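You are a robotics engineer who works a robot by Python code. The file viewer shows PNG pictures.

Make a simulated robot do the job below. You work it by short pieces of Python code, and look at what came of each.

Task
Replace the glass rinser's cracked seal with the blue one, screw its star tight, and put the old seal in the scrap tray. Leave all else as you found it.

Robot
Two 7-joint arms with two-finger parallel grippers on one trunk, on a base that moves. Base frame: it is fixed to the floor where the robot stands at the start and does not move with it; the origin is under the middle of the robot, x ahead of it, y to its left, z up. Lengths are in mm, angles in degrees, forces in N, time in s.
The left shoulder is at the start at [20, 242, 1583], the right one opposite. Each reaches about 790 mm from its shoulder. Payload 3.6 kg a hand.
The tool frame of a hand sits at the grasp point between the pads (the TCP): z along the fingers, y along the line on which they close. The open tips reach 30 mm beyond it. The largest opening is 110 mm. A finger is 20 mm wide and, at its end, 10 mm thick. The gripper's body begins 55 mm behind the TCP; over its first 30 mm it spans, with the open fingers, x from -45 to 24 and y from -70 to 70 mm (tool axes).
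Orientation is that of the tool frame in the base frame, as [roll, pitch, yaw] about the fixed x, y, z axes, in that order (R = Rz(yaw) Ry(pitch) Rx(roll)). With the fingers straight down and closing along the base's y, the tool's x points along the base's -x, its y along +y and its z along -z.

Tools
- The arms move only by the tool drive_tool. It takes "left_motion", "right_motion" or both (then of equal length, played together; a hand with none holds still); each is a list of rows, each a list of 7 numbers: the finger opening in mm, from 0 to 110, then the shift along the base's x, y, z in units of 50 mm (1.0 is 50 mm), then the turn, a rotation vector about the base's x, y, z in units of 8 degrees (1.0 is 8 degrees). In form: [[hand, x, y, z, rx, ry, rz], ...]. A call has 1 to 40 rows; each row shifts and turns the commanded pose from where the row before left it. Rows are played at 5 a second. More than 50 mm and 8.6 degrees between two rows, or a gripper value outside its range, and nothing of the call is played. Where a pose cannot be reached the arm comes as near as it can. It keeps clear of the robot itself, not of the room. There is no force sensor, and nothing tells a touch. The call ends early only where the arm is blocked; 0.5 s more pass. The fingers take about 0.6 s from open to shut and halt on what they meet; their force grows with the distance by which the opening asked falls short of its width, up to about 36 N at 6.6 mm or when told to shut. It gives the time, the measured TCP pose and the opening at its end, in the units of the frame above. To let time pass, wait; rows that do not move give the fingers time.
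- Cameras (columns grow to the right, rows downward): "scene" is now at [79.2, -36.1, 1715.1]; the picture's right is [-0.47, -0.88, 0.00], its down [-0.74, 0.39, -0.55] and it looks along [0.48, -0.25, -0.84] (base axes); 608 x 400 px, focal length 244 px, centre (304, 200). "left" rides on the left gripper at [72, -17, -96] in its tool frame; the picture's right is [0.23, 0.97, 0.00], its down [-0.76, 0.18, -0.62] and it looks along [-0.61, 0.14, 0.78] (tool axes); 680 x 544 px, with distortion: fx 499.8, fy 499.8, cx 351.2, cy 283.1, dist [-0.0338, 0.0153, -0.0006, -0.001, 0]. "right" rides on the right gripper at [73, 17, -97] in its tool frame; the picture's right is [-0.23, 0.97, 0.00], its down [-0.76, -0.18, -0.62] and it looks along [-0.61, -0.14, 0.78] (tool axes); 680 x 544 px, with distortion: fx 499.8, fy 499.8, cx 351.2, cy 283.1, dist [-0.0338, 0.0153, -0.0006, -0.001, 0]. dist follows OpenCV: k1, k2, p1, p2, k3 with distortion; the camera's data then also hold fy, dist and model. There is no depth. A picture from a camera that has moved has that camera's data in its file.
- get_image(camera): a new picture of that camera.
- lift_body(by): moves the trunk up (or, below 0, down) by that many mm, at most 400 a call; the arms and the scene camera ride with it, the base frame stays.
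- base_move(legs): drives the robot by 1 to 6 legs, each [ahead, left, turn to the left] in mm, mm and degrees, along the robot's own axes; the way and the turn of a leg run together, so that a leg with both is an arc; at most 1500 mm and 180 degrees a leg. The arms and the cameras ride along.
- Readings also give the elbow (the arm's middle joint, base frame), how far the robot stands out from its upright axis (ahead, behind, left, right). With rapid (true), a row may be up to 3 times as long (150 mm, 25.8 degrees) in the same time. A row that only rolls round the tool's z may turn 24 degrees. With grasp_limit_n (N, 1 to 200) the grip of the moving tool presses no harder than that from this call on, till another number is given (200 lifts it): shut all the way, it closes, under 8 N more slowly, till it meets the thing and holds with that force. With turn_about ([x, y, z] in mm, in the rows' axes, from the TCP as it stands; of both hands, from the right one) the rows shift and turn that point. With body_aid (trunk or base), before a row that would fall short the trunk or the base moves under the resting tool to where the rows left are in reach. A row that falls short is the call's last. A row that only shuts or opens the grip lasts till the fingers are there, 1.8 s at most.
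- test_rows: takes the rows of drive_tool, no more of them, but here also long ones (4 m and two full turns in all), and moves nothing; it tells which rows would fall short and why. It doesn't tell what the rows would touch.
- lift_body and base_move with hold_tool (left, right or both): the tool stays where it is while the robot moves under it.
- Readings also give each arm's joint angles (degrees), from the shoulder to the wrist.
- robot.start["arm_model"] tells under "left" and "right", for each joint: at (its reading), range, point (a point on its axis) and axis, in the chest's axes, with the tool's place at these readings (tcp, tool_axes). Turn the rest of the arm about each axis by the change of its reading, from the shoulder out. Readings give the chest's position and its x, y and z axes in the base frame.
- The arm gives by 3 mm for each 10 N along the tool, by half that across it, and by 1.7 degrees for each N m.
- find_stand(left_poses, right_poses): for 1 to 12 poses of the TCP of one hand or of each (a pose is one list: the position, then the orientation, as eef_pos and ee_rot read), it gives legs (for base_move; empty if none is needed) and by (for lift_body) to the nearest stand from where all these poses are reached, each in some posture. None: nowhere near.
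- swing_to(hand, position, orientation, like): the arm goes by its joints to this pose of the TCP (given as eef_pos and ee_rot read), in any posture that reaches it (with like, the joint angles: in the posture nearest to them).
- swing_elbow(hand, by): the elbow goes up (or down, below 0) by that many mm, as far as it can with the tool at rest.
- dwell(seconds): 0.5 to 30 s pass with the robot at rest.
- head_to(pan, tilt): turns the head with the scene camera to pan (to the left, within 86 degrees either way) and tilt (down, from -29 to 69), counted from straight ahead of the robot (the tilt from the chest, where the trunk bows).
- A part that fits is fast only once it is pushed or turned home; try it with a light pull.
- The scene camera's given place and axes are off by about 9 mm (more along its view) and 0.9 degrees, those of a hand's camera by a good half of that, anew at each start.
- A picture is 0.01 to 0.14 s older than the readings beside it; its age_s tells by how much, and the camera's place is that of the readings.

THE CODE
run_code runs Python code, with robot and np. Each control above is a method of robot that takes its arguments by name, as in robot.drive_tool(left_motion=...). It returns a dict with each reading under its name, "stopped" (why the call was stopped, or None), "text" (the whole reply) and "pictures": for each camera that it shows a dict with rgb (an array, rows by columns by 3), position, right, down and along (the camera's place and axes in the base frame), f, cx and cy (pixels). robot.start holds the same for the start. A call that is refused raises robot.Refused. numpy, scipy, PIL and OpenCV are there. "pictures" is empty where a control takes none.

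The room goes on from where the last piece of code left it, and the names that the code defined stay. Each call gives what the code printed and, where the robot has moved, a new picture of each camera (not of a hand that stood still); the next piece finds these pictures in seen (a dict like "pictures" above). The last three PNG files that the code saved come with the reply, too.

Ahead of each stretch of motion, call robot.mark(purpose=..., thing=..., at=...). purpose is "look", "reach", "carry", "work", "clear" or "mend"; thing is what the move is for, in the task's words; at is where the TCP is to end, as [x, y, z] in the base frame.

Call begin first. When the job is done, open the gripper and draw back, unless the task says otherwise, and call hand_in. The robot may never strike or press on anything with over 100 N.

Request:
begin()

```text
The code runs in /workdir/runs/start0.
time_s: 0.0
left_eef_pos: [348.0, 5.6, 1117.4]
left_ee_rot: [-180.0, 0.0, -180.0]
left_finger_gap: 110.1
left_joint angles: [17.3, -4.4, -42.0, 83.0, 50.6, -122.3, 85.0]
left_elbow: [130.6, 198.0, 1295.1]
right_eef_pos: [263.5, -315.5, 1109.9]
right_ee_rot: [-179.9, -0.1, 179.9]
right_finger_gap: 109.9
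right_joint angles: [-10.8, -4.3, 17.4, 113.1, 134.4, 126.7, 117.0]
right_elbow: [-12.3, -227.9, 1270.8]
trunk travel left (down, up): [-696.0, 67.0]
robot x, y, heading: [-0.8, -1.8, -0.3]
stands out: [400.0, 281.0, 302.0, 386.0]
chest position: [1.3, -0.8, 1582.1]
chest axes: [[1.0, 0.0, -0.0015], [0.0, 1.0, 0.0001], [0.0015, -0.0001, 1.0]]
head pan, tilt: [-27.8, 56.8]
at 0 s; pictures: scene, right, left
```

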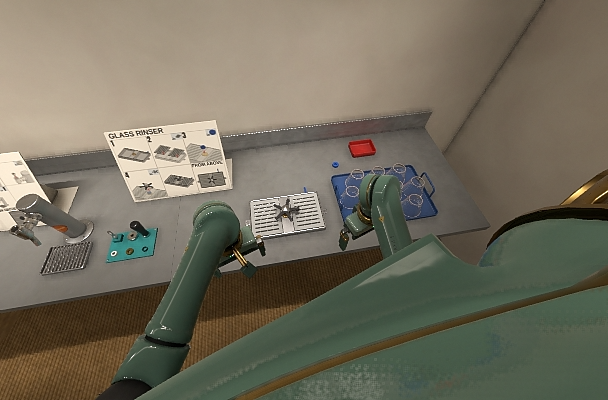

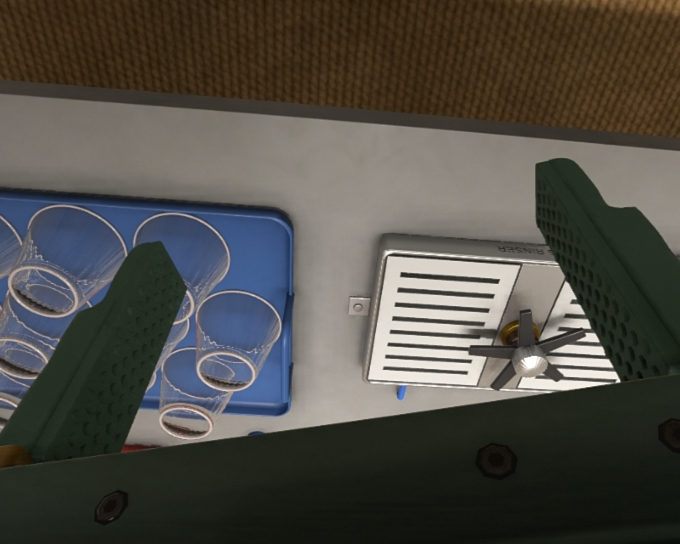

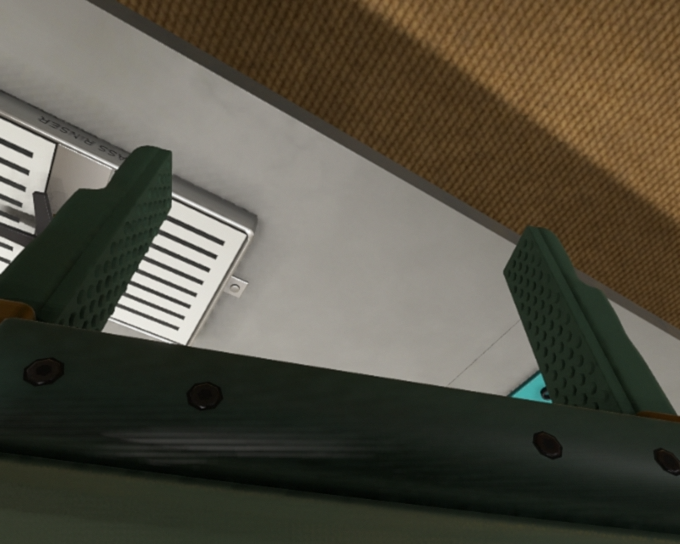

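```python
from PIL import Image
import cv2
print(robot.start.keys())
print(robot.start['text'])
P=robot.start['pictures']
for k,v in P.items():
    print(k,{a:b for a,b in v.items() if a!='rgb'})
def crop(p,box,s,name):
    im=Image.fromarray(p['rgb']).crop(box); im=im.resize((im.width*s,im.height*s),Image.LANCZOS); im.save(name)
crop(P['scene'],(95,110,245,210),8,'a.png')
crop(P['scene'],(230,120,450,260),6,'b.png')
crop(P['right'],(340,220,640,420),4,'c.png')
print(robot.start['arm_model'])
```

```text
dict_keys(['stopped', 'text', 'time_s', 'left_eef_pos', 'left_ee_rot', 'left_finger_gap', 'left_joint angles', 'left_elbow', 'right_eef_pos', 'right_ee_rot', 'right_finger_gap', 'right_joint angles', 'right_elbow', 'trunk travel left (down, up)', 'robot x, y, heading', 'stands out', 'chest position', 'chest axes', 'head pan, tilt', 'pictures', 'arm_model'])
time_s: 0.0
left_eef_pos: [348.0, 5.6, 1117.4]
left_ee_rot: [-180.0, 0.0, -180.0]
left_finger_gap: 110.1
left_joint angles: [17.3, -4.4, -42.0, 83.0, 50.6, -122.3, 85.0]
left_elbow: [130.6, 198.0, 1295.1]
right_eef_pos: [263.5, -315.5, 1109.9]
right_ee_rot: [-179.9, -0.1, 179.9]
right_finger_gap: 109.9
right_joint angles: [-10.8, -4.3, 17.4, 113.1, 134.4, 126.7, 117.0]
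right_elbow: [-12.3, -227.9, 1270.8]
trunk travel left (down, up): [-696.0, 67.0]
robot x, y, heading: [-0.8, -1.8, -0.3]
stands out: [400.0, 281.0, 302.0, 386.0]
chest position: [1.3, -0.8, 1582.1]
chest axes: [[1.0, 0.0, -0.0015], [0.0, 1.0, 0.0001], [0.0015, -0.0001, 1.0]]
head pan, tilt: [-27.8, 56.8]
scene {'position': array([  79.2,  -36.1, 1715.1]), 'right': array([-0.4658, -0.8849,  0.    ]), 'down': array([-0.741 ,  0.3901, -0.5467]), 'along': array([ 0.4837, -0.2547, -0.8374]), 'f': 244.3, 'cx': 304.0, 'cy': 200.0, 'age_s': 0.033}
right {'position': array([ 190.6, -298.4, 1205.8]), 'right': array([ 2.272e-01,  9.738e-01, -3.000e-04]), 'down': array([ 0.762 , -0.1775,  0.6229]), 'along': array([ 0.6065, -0.1417, -0.7824]), 'f': 499.8, 'cx': 351.2, 'cy': 283.1, 'fy': 499.8, 'dist': array([-0.0338,  0.0153, -0.0006, -0.001 ,  0.    ]), 'model': 'radial', 'age_s': 0.045}
left {'position': array([ 276. ,  -10.9, 1214.6]), 'right': array([-2.258e-01,  9.741e-01,  1.000e-04]), 'down': array([0.7629, 0.1768, 0.6219]), 'along': array([ 0.6058,  0.1405, -0.7831]), 'f': 499.8, 'cx': 351.2, 'cy': 283.1, 'fy': 499.8, 'dist': array([-0.0338,  0.0153, -0.0006, -0.001 ,  0.    ]), 'model': 'radial', 'age_s': 0.024}
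{'left': {'at': [17.32, -4.39, -42.0, 82.96, 50.63, -122.32, 85.04], 'range': [[-66.0, 170.0], [-23.0, 147.0], [-147.0, 147.0], [2.0, 144.0], [-164.0, 164.0], [-164.0, 164.0], [-172.0, 172.0]], 'point': [[19.6, 173.8, 0.2], [19.6, 241.9, 0.2], [47.5, 234.7, -88.9], [132.6, 198.5, -288.8], [205.5, 136.8, -303.4], [347.6, 5.3, -273.7], [347.6, 5.3, -328.7]], 'axis': [[0.0, -1.0, 0.0001], [0.9546, 0.0, 0.2979], [-0.2971, 0.0766, 0.9518], [-0.6557, -0.741, -0.145], [-0.7253, 0.6715, -0.1517], [-0.8634, -0.075, 0.499], [-0.0014, 0.0, 1.0]], 'slides': [False, False, False, False, False, False, False], 'tcp': [347.8, 5.3, -463.7], 'tool_axes': [[-1.0, -0.0001, -0.0013], [-0.0001, 1.0, 0.0], [0.0014, 0.0, -1.0]]}, 'right': {'at': [-10.82, -4.32, 17.44, 113.07, 134.36, 126.66, 117.04], 'range': [[-66.0, 170.0], [-23.0, 147.0], [-147.0, 147.0], [2.0, 144.0], [-164.0, 164.0], [-164.0, 164.0], [-172.0, 172.0]], 'point': [[19.6, -173.5, 0.3], [19.6, -241.6, 0.3], [2.1, -234.5, -91.4], [-11.5, -226.8, -311.2], [80.0, -256.3, -321.4], [262.4, -315.9, -282.5], [262.5, -315.9, -337.5]], 'axis': [[0.0, -1.0, 0.0001], [-0.9823, 0.0, 0.1875], [-0.187, 0.0752, -0.9795], [-0.3079, -0.9513, -0.0142], [0.9316, -0.3044, 0.1988], [0.7721, 0.3939, -0.4987], [0.0016, 0.0007, -1.0]], 'slides': [False, False, False, False, False, False, False], 'tcp': [262.7, -315.8, -472.5], 'tool_axes': [[-1.0, 0.0001, -0.0016], [0.0001, 1.0, 0.0007], [0.0016, 0.0007, -1.0]]}}
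at 0 s; pictures: a.png, b.png, c.png
```

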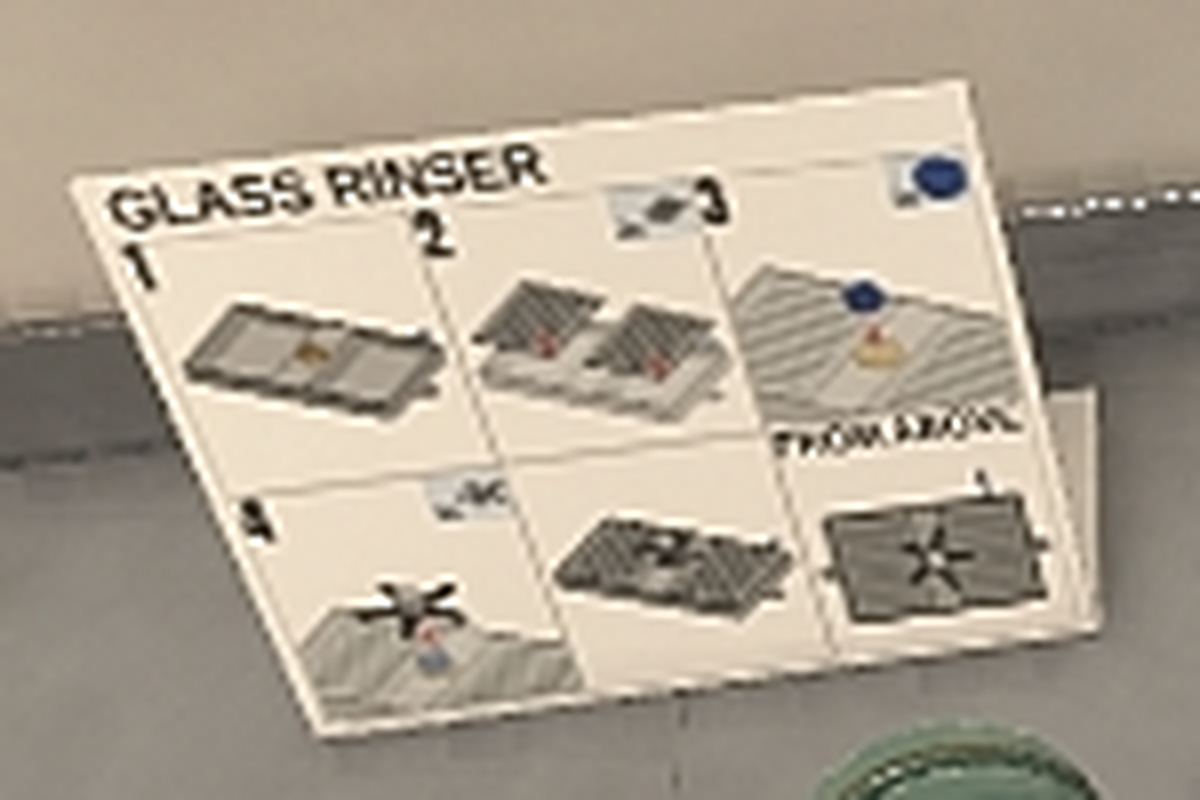

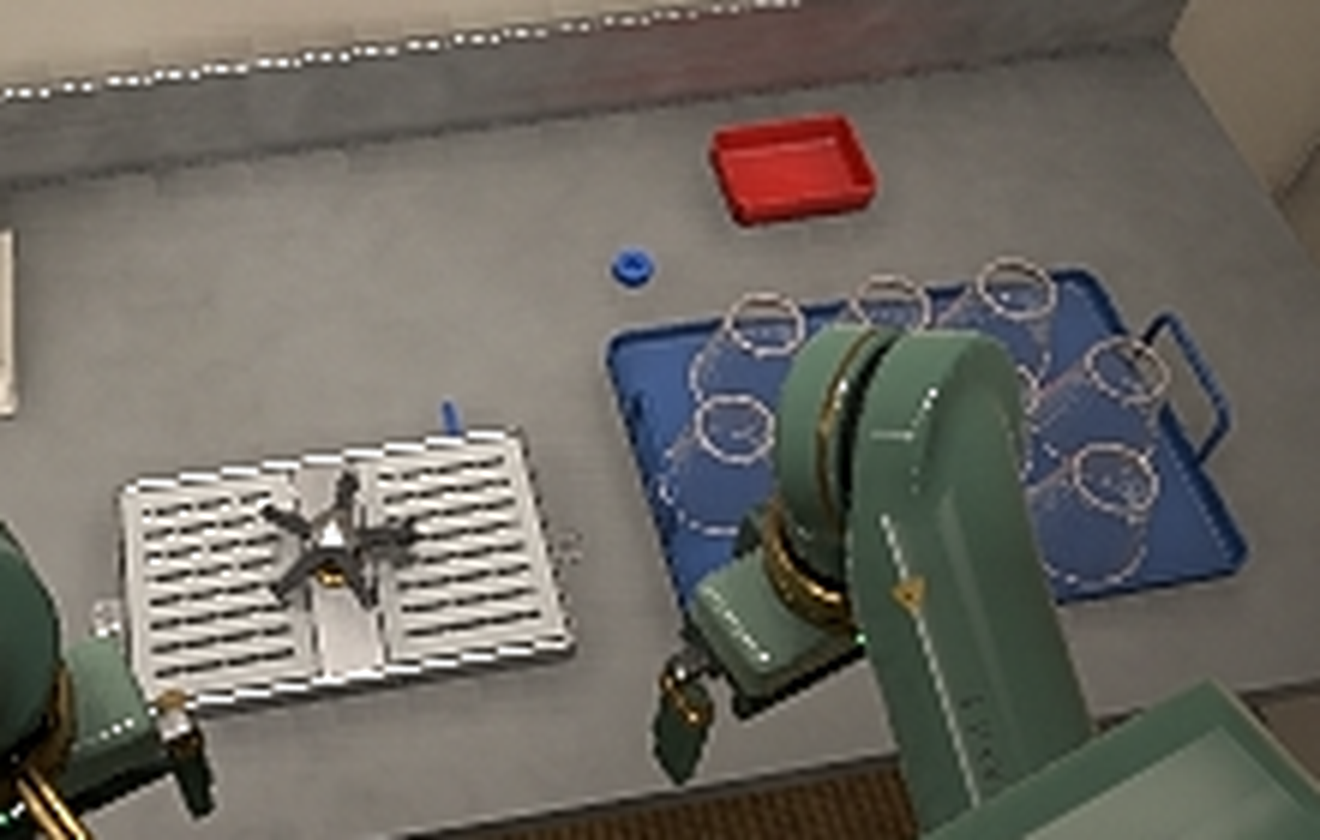

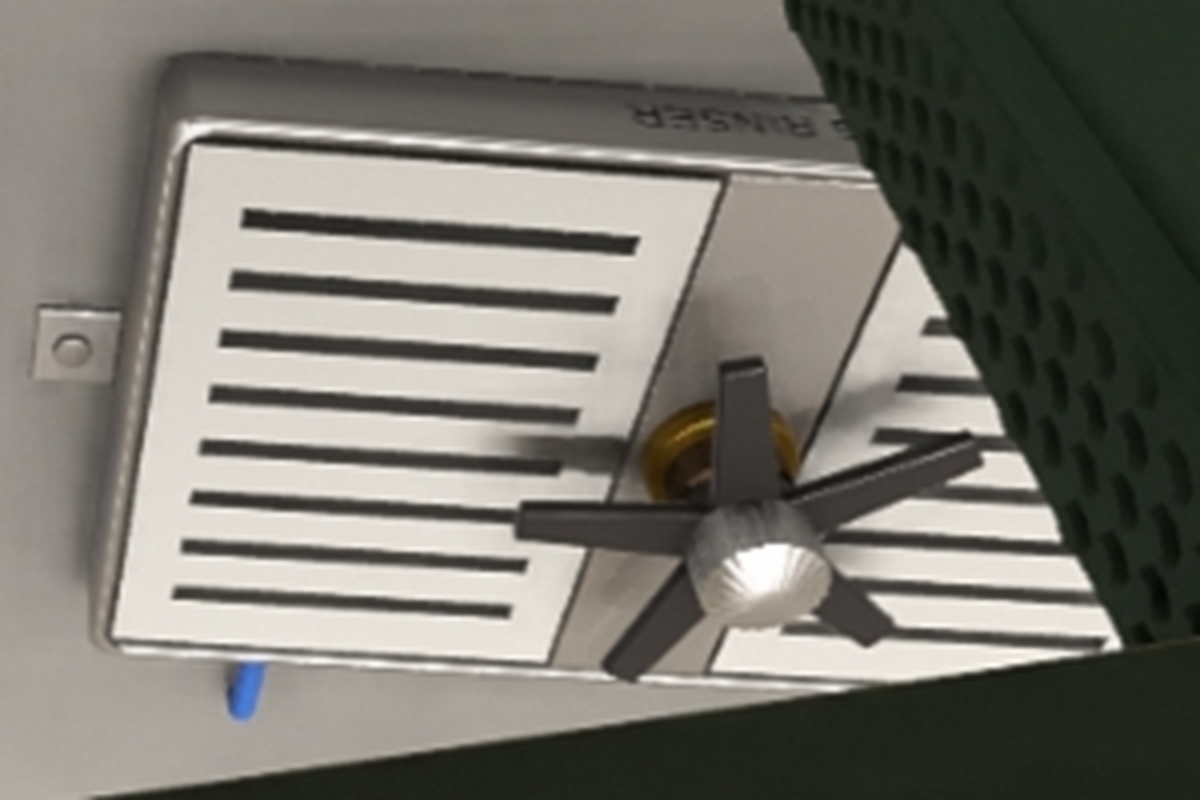

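```python
from scipy.spatial.transform import Rotation as Rot
def ray(p,u,v):
    if 'dist' in p:
        K=np.array([[p['f'],0,p['cx']],[0,p.get('fy',p['f']),p['cy']],[0,0,1]])
        x,y=cv2.undistortPoints(np.array([[[u,v]]],float),K,np.array(p['dist']))[0,0]
    else:
        x,y=(u-p['cx'])/p['f'],(v-p['cy'])/p['f']
    d=np.array(p['along'])+x*np.array(p['right'])+y*np.array(p['down'])
    return np.array(p['position'],float),d/np.linalg.norm(d)
def onz(p,u,v,z):
    o,d=ray(p,u,v); return o+d*(z-o[2])/d[2]
def tri(*obs):
    A=np.zeros((3,3));b=np.zeros(3);rs=[]
    for p,u,v in obs:
        o,d=ray(p,u,v);M=np.eye(3)-np.outer(d,d);A+=M;b+=M@o;rs.append((o,M))
    X=np.linalg.solve(A,b)
    return X.round(1),[round(float(np.linalg.norm(M@(X-o))),1) for o,M in rs]
def proj(p,X):
    d=np.array(X,float)-p['position']
    c=np.array([d@p['right'],d@p['down'],d@p['along']])
    x,y=c[0]/c[2],c[1]/c[2]
    if 'dist' in p:
        k1,k2,p1,p2,k3=p['dist'];r2=x*x+y*y;k=1+k1*r2+k2*r2*r2
        x,y=x*k+2*p1*x*y+p2*(r2+2*x*x),y*k+p1*(r2+2*y*y)+2*p2*x*y
    return np.array([p['cx']+p['f']*x,p['cy']+p['f']*y])
S,R_,L_=P['scene'],P['right'],P['left']
print('star top',tri((S,230+331/6,120+538/6),(R_,340+765/4,220+583/4)))
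print('lug R',tri((S,230+568/6,120+547/6),(R_,340+72/4,220+348/4)))
print('lug L',tri((S,230+105/6,120+617/6),(L_,235,287)))
print('blue tube',tri((S,230+448/6,120+404/6),(R_,340+242/4,220+712/4)))
print('seal',tri((S,230+632/6,120+266/6),(R_,256,436)))
crop(L_,(0,70,280,370),4,'a.png')
crop(R_,(0,180,340,480),4,'b.png')
crop(S,(0,130,200,300),6,'c.png')
```

```text
star top (array([ 557.1, -208.2,  891.8]), [10.1, 10.1])
lug R (array([ 500. , -359.2,  839.3]), [6.7, 6.7])
lug L (array([586.8, -49.9, 850.9]), [0.7, 0.7])
blue tube (array([ 646.3, -342.3,  839.7]), [6.1, 6.1])
seal (array([ 708.1, -542.6,  820.9]), [4.1, 4.1])
at 0 s; pictures: a.png, b.png, c.png
```

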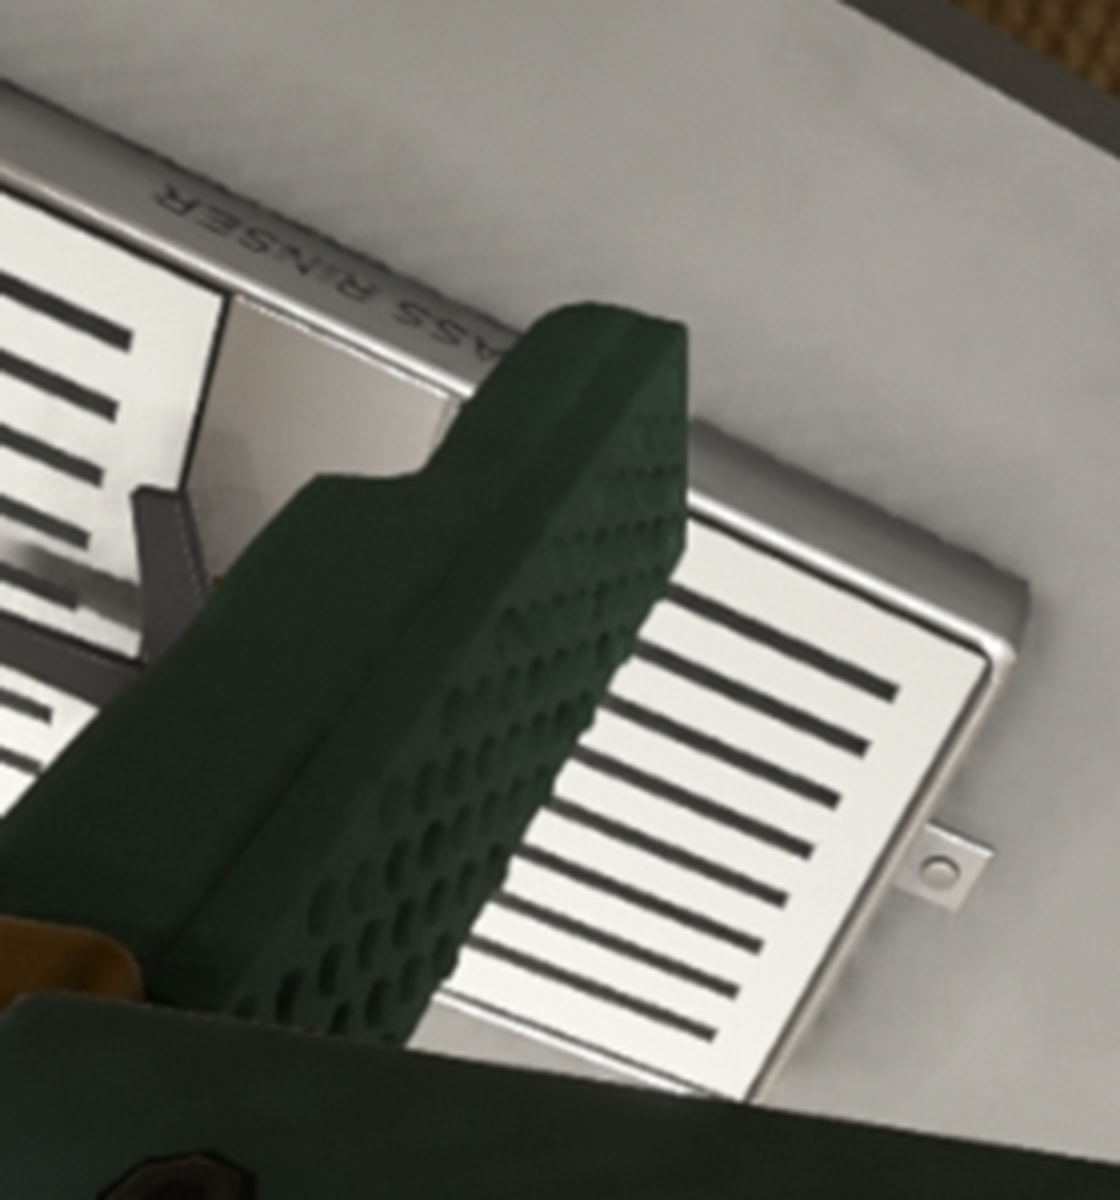

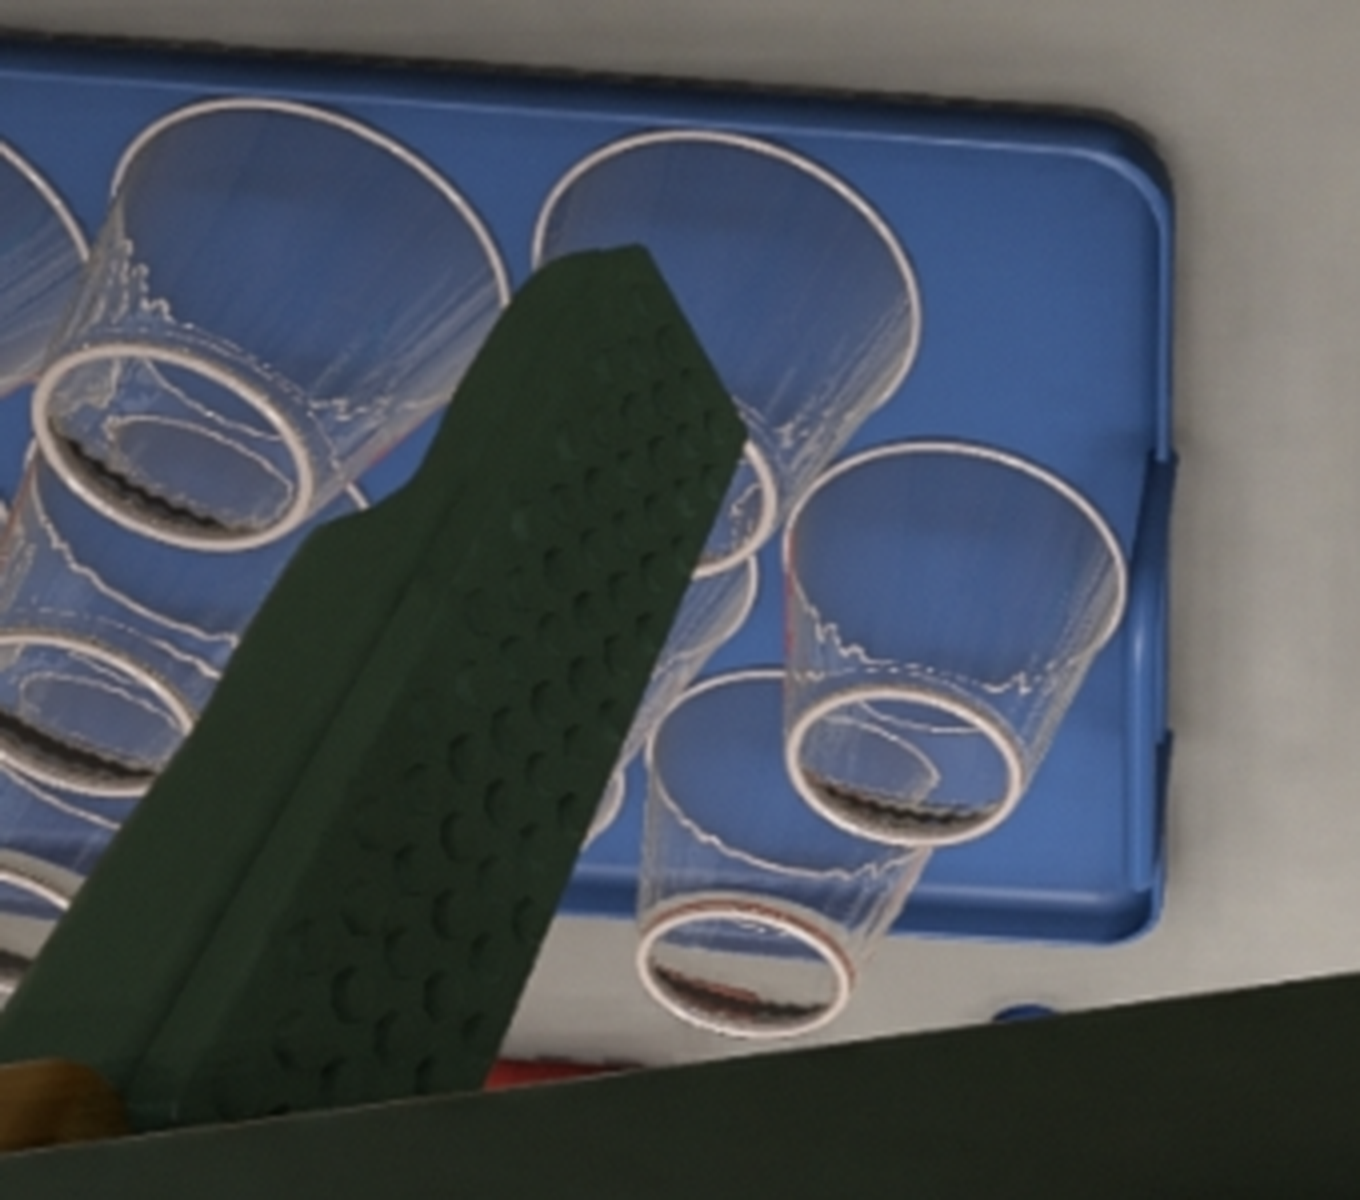

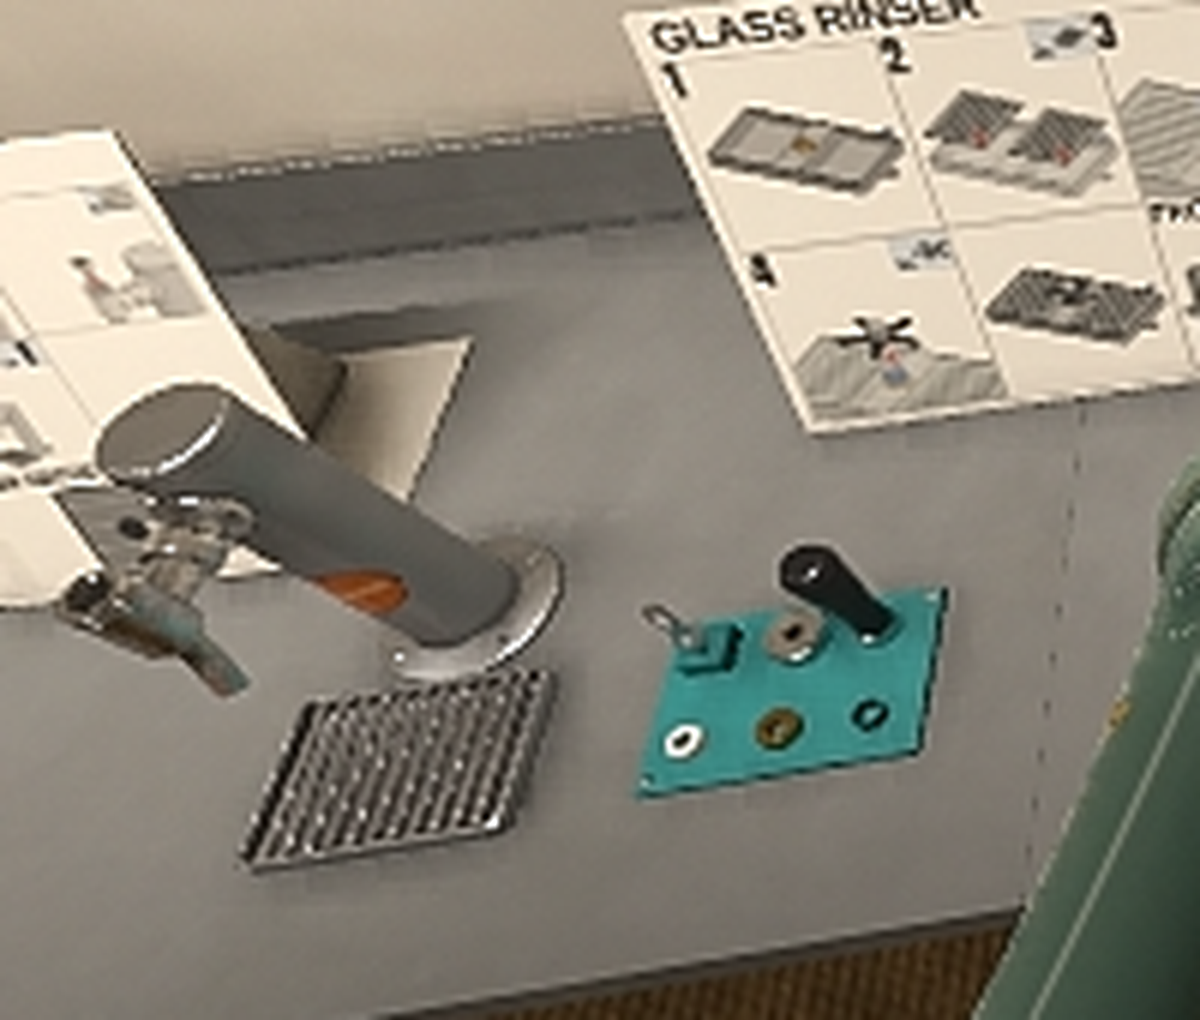

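```python
r=lambda u,v:(R_,340+u/4,220+v/4)
l=lambda u,v:(L_,u/4,70+v/4)
print('strip corner',tri(r(727,177),l(229,295)))
print('star tip',tri(r(742,362),l(158,490)))
print('slot1',tri(r(637,245),l(131,341)))
print('slot2',tri(r(617,305),l(116,411)))
print('slot3',tri(r(597,362),l(101,476)))
print('slot4',tri(r(578,416),l(88,541)))
for z in (840,850,860):
    print(z,'lugR',onz(R_,340+72/4,220+348/4,z).round(),onz(S,230+568/6,120+547/6,z).round(),'lugL',onz(L_,235,287,z).round(),onz(S,230+105/6,120+617/6,z).round())
    print(' seal',onz(S,230+632/6,120+268/6,z).round(),onz(R_,256,436,z).round(),'tray',onz(S,230+795/6,120+178/6,z).round())
    print(' edge',onz(R_,0,94,z).round(),onz(R_,679,148,z).round(),onz(L_,100,3,z).round(),onz(L_,679,340,z).round())
    print(' back',onz(S,230,120+188/6,z).round(),onz(S,230+1165/6,120+45/6,z).round())
print(onz(R_,340+765/4,220+583/4,920))
```

```text
strip corner (array([ 488.2, -206.3,  834.5]), [3.5, 3.5])
star tip (array([ 518.7, -211.1,  863.4]), [3.8, 3.8])
slot1 (array([ 503.3, -227.6,  834.6]), [3.8, 3.8])
slot2 (array([ 520.6, -233.2,  834.7]), [4.0, 4.0])
slot3 (array([ 537.7, -239. ,  834.9]), [4.2, 4.2])
slot4 (array([ 555.4, -244.7,  834.5]), [4.2, 4.2])
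840 lugR [ 505. -365.  840.] [ 496. -352.  840.] lugL [596. -52. 840.] [593. -49. 840.]
 seal [ 692. -526.  840.] [ 684. -535.  840.] tray [ 713. -697.  840.]
 edge [ 245. -573.  840.] [401. -85. 840.] [ 371. -161.  840.] [562. 415. 840.]
 back [1007. -113.  840.] [  694. -1080.   840.]
850 lugR [ 496. -363.  850.] [ 491. -349.  850.] lugL [587. -51. 850.] [588. -49. 850.]
 seal [ 685. -520.  850.] [ 671. -529.  850.] tray [ 706. -689.  850.]
 edge [ 244. -566.  850.] [396. -91. 850.] [ 368. -157.  850.] [555. 404. 850.]
 back [ 996. -113.  850.] [  687. -1069.   850.]
860 lugR [ 487. -361.  860.] [ 486. -345.  860.] lugL [579. -50. 860.] [582. -49. 860.]
 seal [ 678. -515.  860.] [ 657. -522.  860.] tray [ 698. -681.  860.]
 edge [ 242. -558.  860.] [390. -97. 860.] [ 366. -153.  860.] [547. 393. 860.]
 back [ 986. -112.  860.] [  680. -1057.   860.]
[ 534.02647316 -221.8565485   920.        ]
at 0 s; pictures: none, as the robot has not moved
```

```python
def show(r):
    print(r['text'] if 'text' in r else r)
Ls=[[545,-215,905,180,0,180-18+a] for a in (0,)]
for Rs in ([[545,-215,875,180,0,162]],
           [[545,-215,875,180,0,162],[698,-540,855,180,0,162]],
           [[545,-215,875,180,0,162],[698,-540,855,180,0,162],[720,-705,890,180,0,162]]):
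    show(robot.find_stand(left_poses=Ls,right_poses=Rs))
# top view of the scene picture on the counter plane
def ortho(p,z,x0,x1,y0,y1,s):
    xs=np.arange(x1,x0,-1/s);ys=np.arange(y1,y0,-1/s)
    X,Y=np.meshgrid(xs,ys,indexing='ij')
    D=np.stack([X,Y,np.full_like(X,z)],-1)-p['position']
    x=(D@p['right'])/(D@p['along']);y=(D@p['down'])/(D@p['along'])
    if 'dist' in p:
        k1,k2,p1,p2,k3=p['dist'];r2=x*x+y*y;k=1+k1*r2+k2*r2*r2
        x,y=x*k+2*p1*x*y+p2*(r2+2*x*x),y*k+p1*(r2+2*y*y)+2*p2*x*y
    return cv2.remap(p['rgb'],(p['cx']+p['f']*x).astype('f4'),(p['cy']+p['f']*y).astype('f4'),cv2.INTER_CUBIC)
Image.fromarray(ortho(S,825,100,1100,-1100,400,1)).save('a.png')
Image.fromarray(ortho(R_,825,100,1100,-1100,400,1)).save('b.png')
```

```text
legs: [[75.0, -150.0, 0.0]]
by: -500.0
legs: [[225.0, -75.0, 0.0]]
by: -400.0
legs: [[150.0, -225.0, 0.0], [0.0, 0.0, 15.0]]
by: -500.0
at 0 s; pictures: scene, a.png, b.png
```

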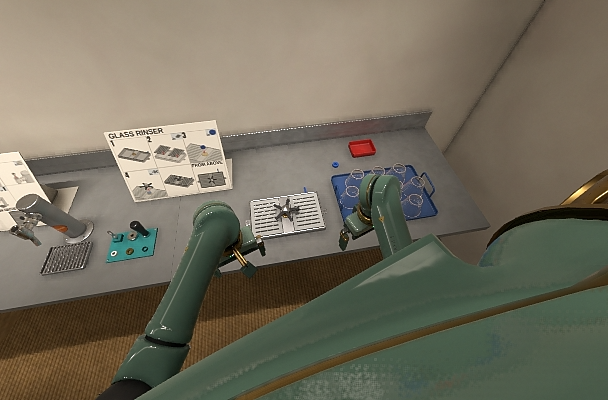

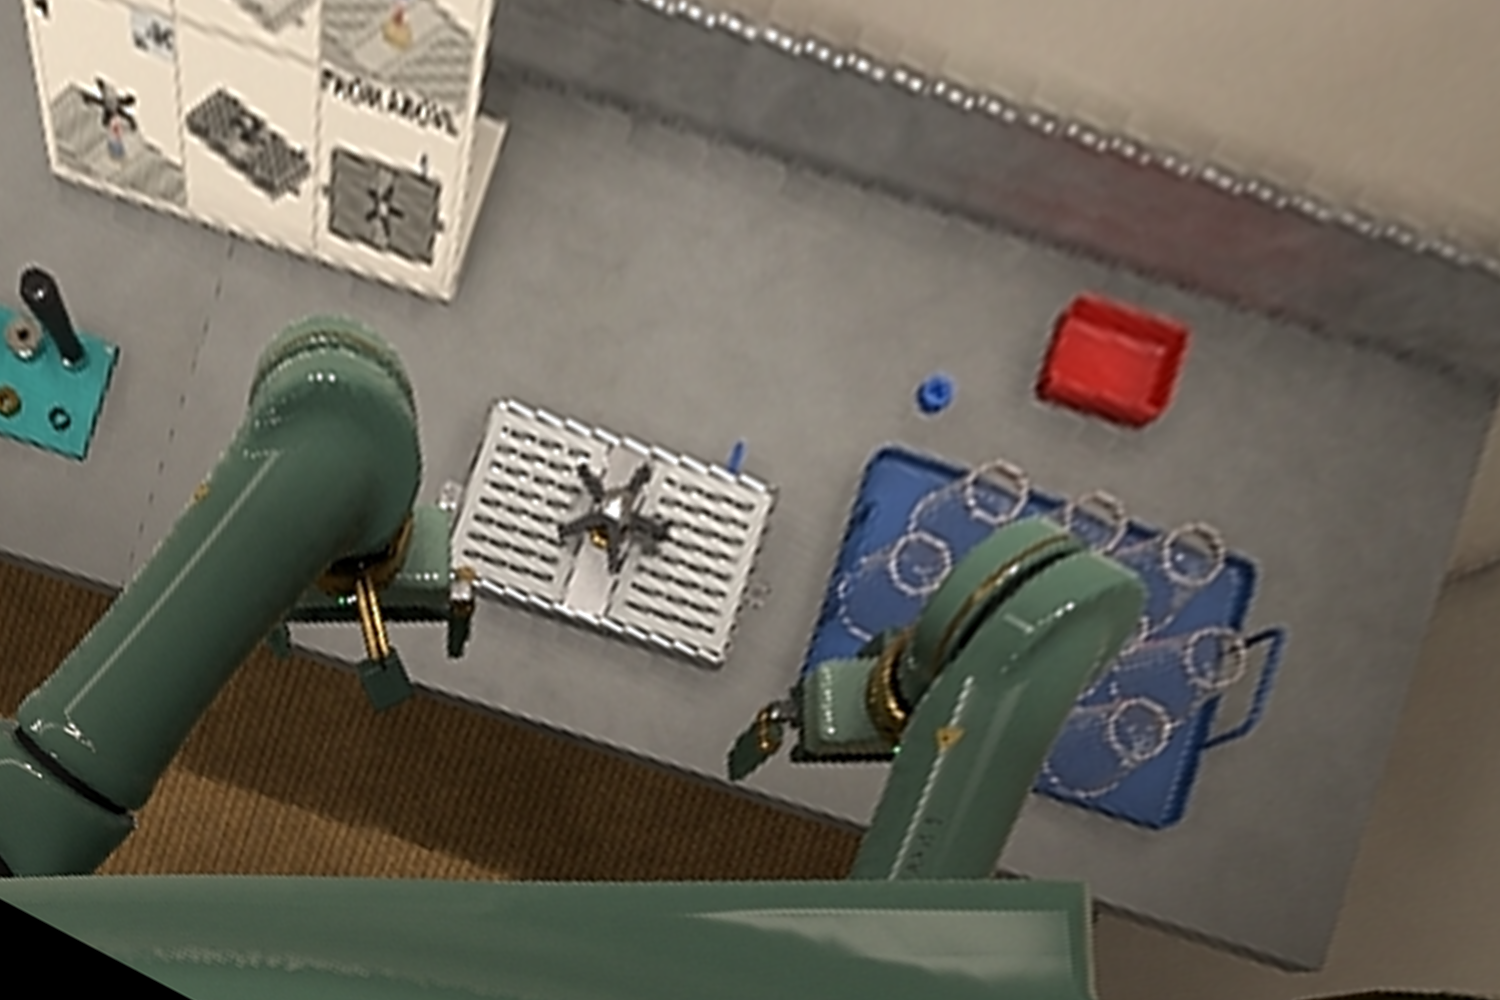

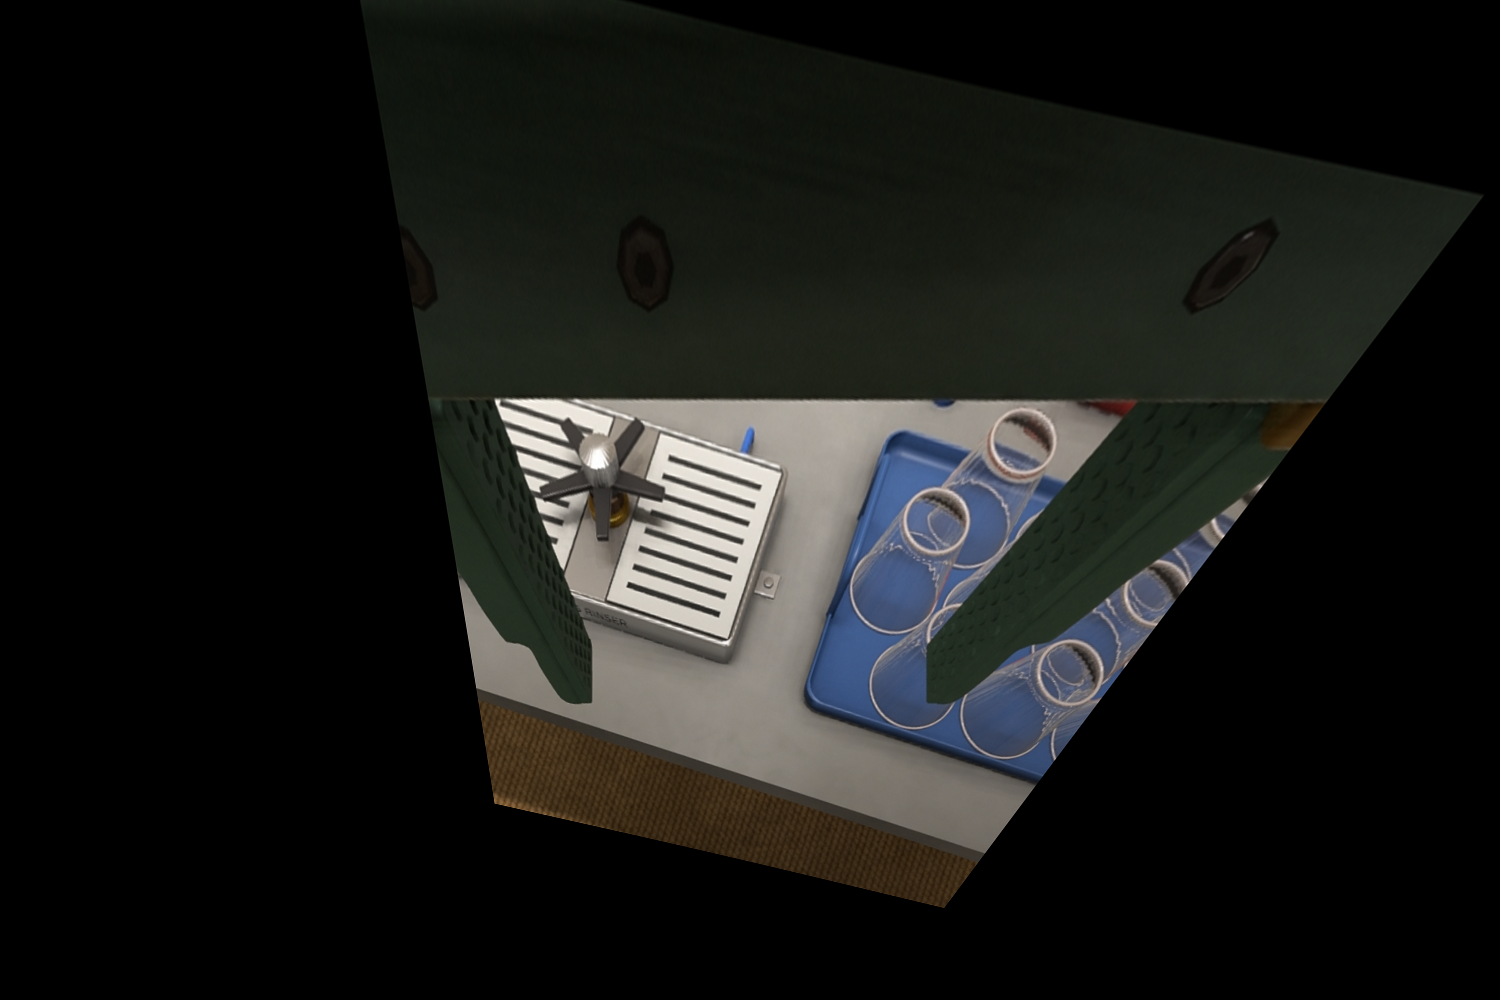

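```python
from scipy.optimize import least_squares
AM=robot.start['arm_model']
def fk(h,q):
    m=AM[h];Rm=np.eye(3);t=np.zeros(3);el=None
    for i in range(7):
        a=np.array(m['axis'][i]);a/=np.linalg.norm(a);p=np.array(m['point'][i])
        if i==3: el=Rm@p+t
        Ri=Rot.from_rotvec(a*np.radians(q[i]-m['at'][i])).as_matrix()
        t=t+Rm@(p-Ri@p);Rm=Rm@Ri
    return Rm@np.array(m['tcp'])+t,Rm@np.array(m['tool_axes']).T,el
def Rdown(yaw): return Rot.from_euler('xyz',[180,0,180+yaw],degrees=True).as_matrix()
def ik(h,pos,Rt,stand,q0=None,free7=True):
    x,y,hd,z=stand;Rb=Rot.from_euler('z',hd,degrees=True).as_matrix();c=np.array([x,y,z])
    p=Rb.T@(np.array(pos)-c);Rl=Rb.T@Rt
    q0=np.array(AM[h]['at'] if q0 is None else q0,float);rg=np.array(AM[h]['range'],float)
    if free7: rg[6]=[-500,500]
    def f(q):
        a,b,e=fk(h,q);return np.r_[a-p,200*Rot.from_matrix(b@Rl.T).as_rotvec(),0.01*(q-q0)[:6]]
    s=least_squares(f,np.clip(q0,rg[:,0]+.1,rg[:,1]-.1),bounds=(rg[:,0],rg[:,1]))
    return s.x.round(0),round(float(np.linalg.norm(s.fun[:6])),1),(Rb@fk(h,s.x)[2]+c).round()
for d in (200,320):
    print(d,ik('right',[263,-315,1110],Rdown(0),(0,0,0,1582-d)),ik('left',[348,6,1117],Rdown(0),(0,0,0,1582-d)))
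for st in [(130,-245,12,1262),(145,-250,12,1252),(160,-240,8,1262)]:
    print(st,'n',.952*st[0]-.306*st[1])
    print(' L star',ik('left',[552,-215,905],Rdown(0),st))
    print(' L up',ik('left',[552,-215,1000],Rdown(0),st))
    print(' R star',ik('right',[552,-215,875],Rdown(0),st))
    print(' R seal',ik('right',[715,-545,846],Rdown(0),st))
    print(' R tray',ik('right',[720,-700,870],Rdown(0),st))
    Rt=Rot.from_rotvec(np.radians(20)*np.array([-.38,-.92,0])).as_matrix()@Rdown(-22)
    print(' R tray tilt',ik('right',[720,-700,870],Rt,st),Rt[:,2])
```

```text
200 (array([  2.,  49.,  -5., 139., 164., 164., 149.]), 1.6, array([  55., -475., 1176.])) (array([  57.,   11.,  -69.,  105.,  116., -142.,  138.]), 0.0, array([ 287.,  276., 1223.]))
320 (array([ 10.,  53.,  -3., 144., 164., 164., 151.]), 83.4, array([  82., -490., 1082.])) (array([  80.,   12.,  -72.,  106.,  138., -139.,  145.]), 0.0, array([ 328.,  281., 1220.]))
(130, -245, 12, 1262) n 198.73
 L star (array([  34.,  -19.,  -36.,   69.,   59., -137.,   81.]), 0.0, array([ 303.,  -80., 1037.]))
 L up (array([  53.,   -8.,  -54.,   77.,  103., -151.,  113.]), 0.0, array([ 363.,  -18., 1094.]))
 R star (array([ 20., -22.,  -9.,  85., 109., 139., 150.]), 0.0, array([ 295., -333., 1001.]))
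 R seal (array([ 41.,  11.,  19.,  51., 138., 114., 133.]), 0.0, array([ 430., -499., 1051.]))
 R tray (array([ 56.,  29.,  26.,  20., 144.,  96., 126.]), 0.1, array([ 464., -588., 1136.]))
 R tray tilt (array([ 32.,  20.,  31.,  62., 151.,  95., 149.]), 0.0, array([ 396., -558., 1032.])) [ 0.31471781 -0.12999214 -0.94024186]
(145, -250, 12, 1252) n 214.54
 L star (array([  31.,  -19.,  -34.,   76.,   61., -146.,   85.]), 0.0, array([ 303.,  -90., 1016.]))
 L up (array([  57.,   -4.,  -60.,   83.,  110., -148.,  117.]), 0.0, array([ 386.,    3., 1097.]))
 R star (array([ 18., -23., -11.,  89., 104., 143., 147.]), 0.0, array([ 299., -334.,  989.]))
 R seal (array([ 37.,  10.,  18.,  60., 136., 121., 130.]), 0.0, array([ 429., -502., 1025.]))
 R tray (array([ 46.,  26.,  25.,  41., 142., 112., 119.]), 0.0, array([ 456., -584., 1080.]))
 R tray tilt (array([ 29.,  19.,  31.,  69., 149., 101., 147.]), 0.0, array([ 397., -560., 1010.])) [ 0.31471781 -0.12999214 -0.94024186]
(160, -240, 8, 1262) n 225.76
 L star (array([  26.,  -17.,  -32.,   82.,   61., -149.,   89.]), 0.0, array([ 309.,  -84., 1009.]))
 L up (array([  56.,    2.,  -62.,   90.,  112., -146.,  123.]), 0.0, array([ 413.,   22., 1100.]))
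 R star (array([ 16., -23., -15.,  88., 107., 141., 149.]), 0.0, array([ 298., -334.,  996.]))
 R seal (array([ 38.,   8.,  17.,  57., 136., 118., 130.]), 0.0, array([ 430., -496., 1037.]))
 R tray (array([ 49.,  24.,  24.,  35., 142., 107., 121.]), 0.0, array([ 459., -580., 1099.]))
 R tray tilt (array([ 31.,  16.,  29.,  66., 149.,  97., 147.]), 0.0, array([ 399., -553., 1022.])) [ 0.31471781 -0.12999214 -0.94024186]
at 0 s; pictures: none, as the robot has not moved
```

```python
state=dict(robot.start); LOG=[]
def upd(r,tag=''):
    global state
    for k,v in r.items():
        if k not in('pictures','text'): state[k]=v
    print(tag,'t',r.get('time_s'),'stopped',r.get('stopped'))
    for h in('left','right'):
        if h+'_eef_pos' in r: print(' ',h,r[h+'_eef_pos'],r[h+'_ee_rot'],'gap',r[h+'_finger_gap'],'q',r.get(h+'_joint angles'),'el',r.get(h+'_elbow'))
    return r
def pose(h):
    return np.array(state[h+'_eef_pos'],float),Rot.from_euler('xyz',state[h+'_ee_rot'],degrees=True).as_matrix()
def snap(tag,cams=('left','right','scene')):
    out={}
    for c in cams:
        r=robot.get_image(camera=c);p=dict(r['pictures'][c]);p['cam']=c;p['tag']=tag
        for k,v in r.items():
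            if k not in('pictures','text'): state[k]=v
        if c!='scene': p['tcp'],p['R']=pose(c);p['gap']=state[c+'_finger_gap']
        out[c]=p;PIC[tag+'_'+c[0]]=p
    return out
PIC={}
snap('p0')
def seg(g,d,rv=(0,0,0),n=None,g0=None,ease=True):
    d=np.array(d,float);rv=np.array(rv,float)
    if n is None: n=int(max(1,np.ceil(np.linalg.norm(d)/30),np.ceil(np.linalg.norm(rv)/8)))
    w=np.ones(n)
    if ease and n>=4: w[0]=w[-1]=.6
    w/=w.sum();c=np.cumsum(w)
    return [[float(g if g0 is None else g0+(g-g0)*c[i]),*(d*w[i]/50),*(rv*w[i]/8)] for i in range(n)]
robot.mark(purpose='reach',thing='star of the glass rinser',at=[470,-168,1015])
upd(robot.drive_tool(left_motion=seg(110,[0,0,-100],n=6),right_motion=seg(110,[100,-40,-95],n=6)))
snap('p1')
r=upd(robot.lift_body(by=-315,hold_tool='both'));print(r['text'])
snap('p2');
```

```text
t 1.7 stopped None
  left [346.6, 5.2, 1019.0] [-180.0, -0.1, -180.0] gap 110.1 q [20.8, -4.5, -49.1, 59.9, 40.5, -92.4, 72.6] el [149.2, 192.6, 1298.2]
  right [361.5, -353.7, 1015.1] [180.0, -0.2, 179.9] gap 109.9 q [11.4, -2.7, 27.2, 71.5, 143.1, 96.7, 125.6] el [104.7, -237.6, 1283.9]
 t 4.0 stopped None
  left [346.8, 5.2, 1019.2] [-180.0, 0.0, -180.0] gap 110.1 q [16.8, -4.8, -41.2, 85.8, 51.8, -126.1, 86.9] el [131.6, 198.8, 1181.3]
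  right [363.1, -355.3, 1015.3] [-179.9, -0.1, 179.9] gap 109.9 q [7.4, 3.8, 16.9, 95.7, 134.7, 129.9, 116.2] el [91.6, -271.7, 1171.1]
time_s: 4.0
left_eef_pos: [346.8, 5.2, 1019.2]
left_ee_rot: [-180.0, 0.0, -180.0]
left_finger_gap: 110.1
left_joint angles: [16.8, -4.8, -41.2, 85.8, 51.8, -126.1, 86.9]
left_elbow: [131.6, 198.8, 1181.3]
left hand out of reach, approached as far as the arm can: row 1
right_eef_pos: [363.1, -355.3, 1015.3]
right_ee_rot: [-179.9, -0.1, 179.9]
right_finger_gap: 109.9
right_joint angles: [7.4, 3.8, 16.9, 95.7, 134.7, 129.9, 116.2]
right_elbow: [91.6, -271.7, 1171.1]
trunk travel left (down, up): [-584.0, 180.0]
robot x, y, heading: [-0.8, -1.8, -0.3]
stands out: [420.0, 281.0, 302.0, 425.0]
chest position: [2.2, -0.2, 1472.7]
chest axes: [[1.0, 0.0, -0.009], [0.0, 1.0, 0.0001], [0.009, -0.0001, 1.0]]
head pan, tilt: [-27.8, 56.8]
at 4 s; pictures: scene, right, left
```

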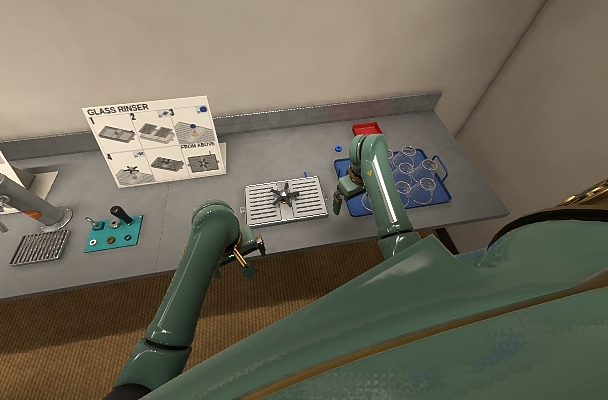

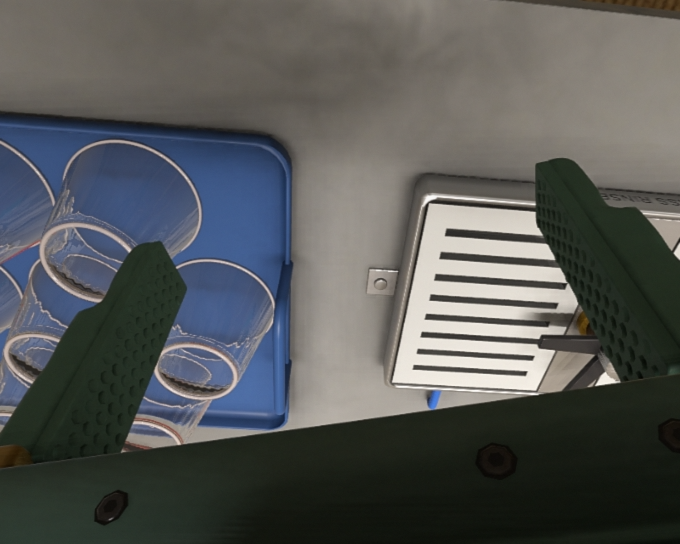

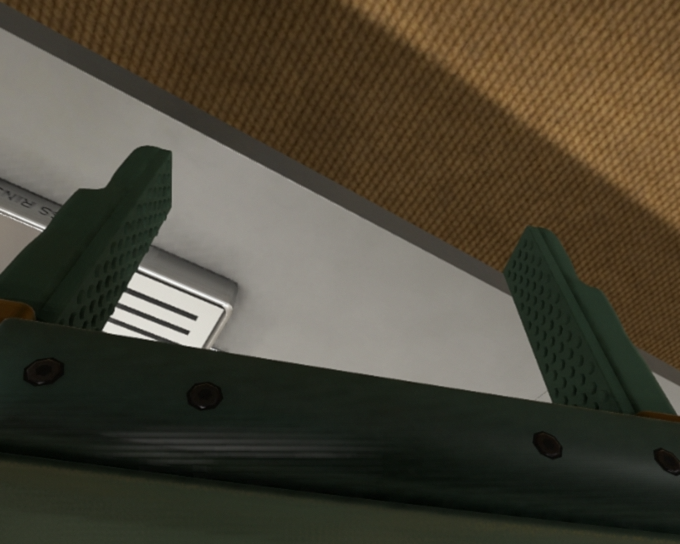

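```python
def T(h,rows):
    r=robot.test_rows(**{h+'_motion':rows});print(h,r['text']);return r
r=T('left',seg(110,[0,0,200],n=10,ease=False));print(r.keys())
T('right',seg(110,[0,0,200],n=10,ease=False))
T('left',seg(110,[60,60,200],n=10,ease=False));
a,b=PIC['p0_r'],PIC['p2_r']
print(tri((a,358,307),(b,381.3,283.5)))
crop(b,(340,160,640,420),4,'a.png')
```

```text
left every row is in reach
dict_keys(['stopped', 'text', 'every row is in reach', 'pictures'])
right every row is in reach
left every row is in reach
(array([ 521.3, -368.2,  821. ]), [0.4, 0.4])
at 4 s; pictures: scene, a.png
```

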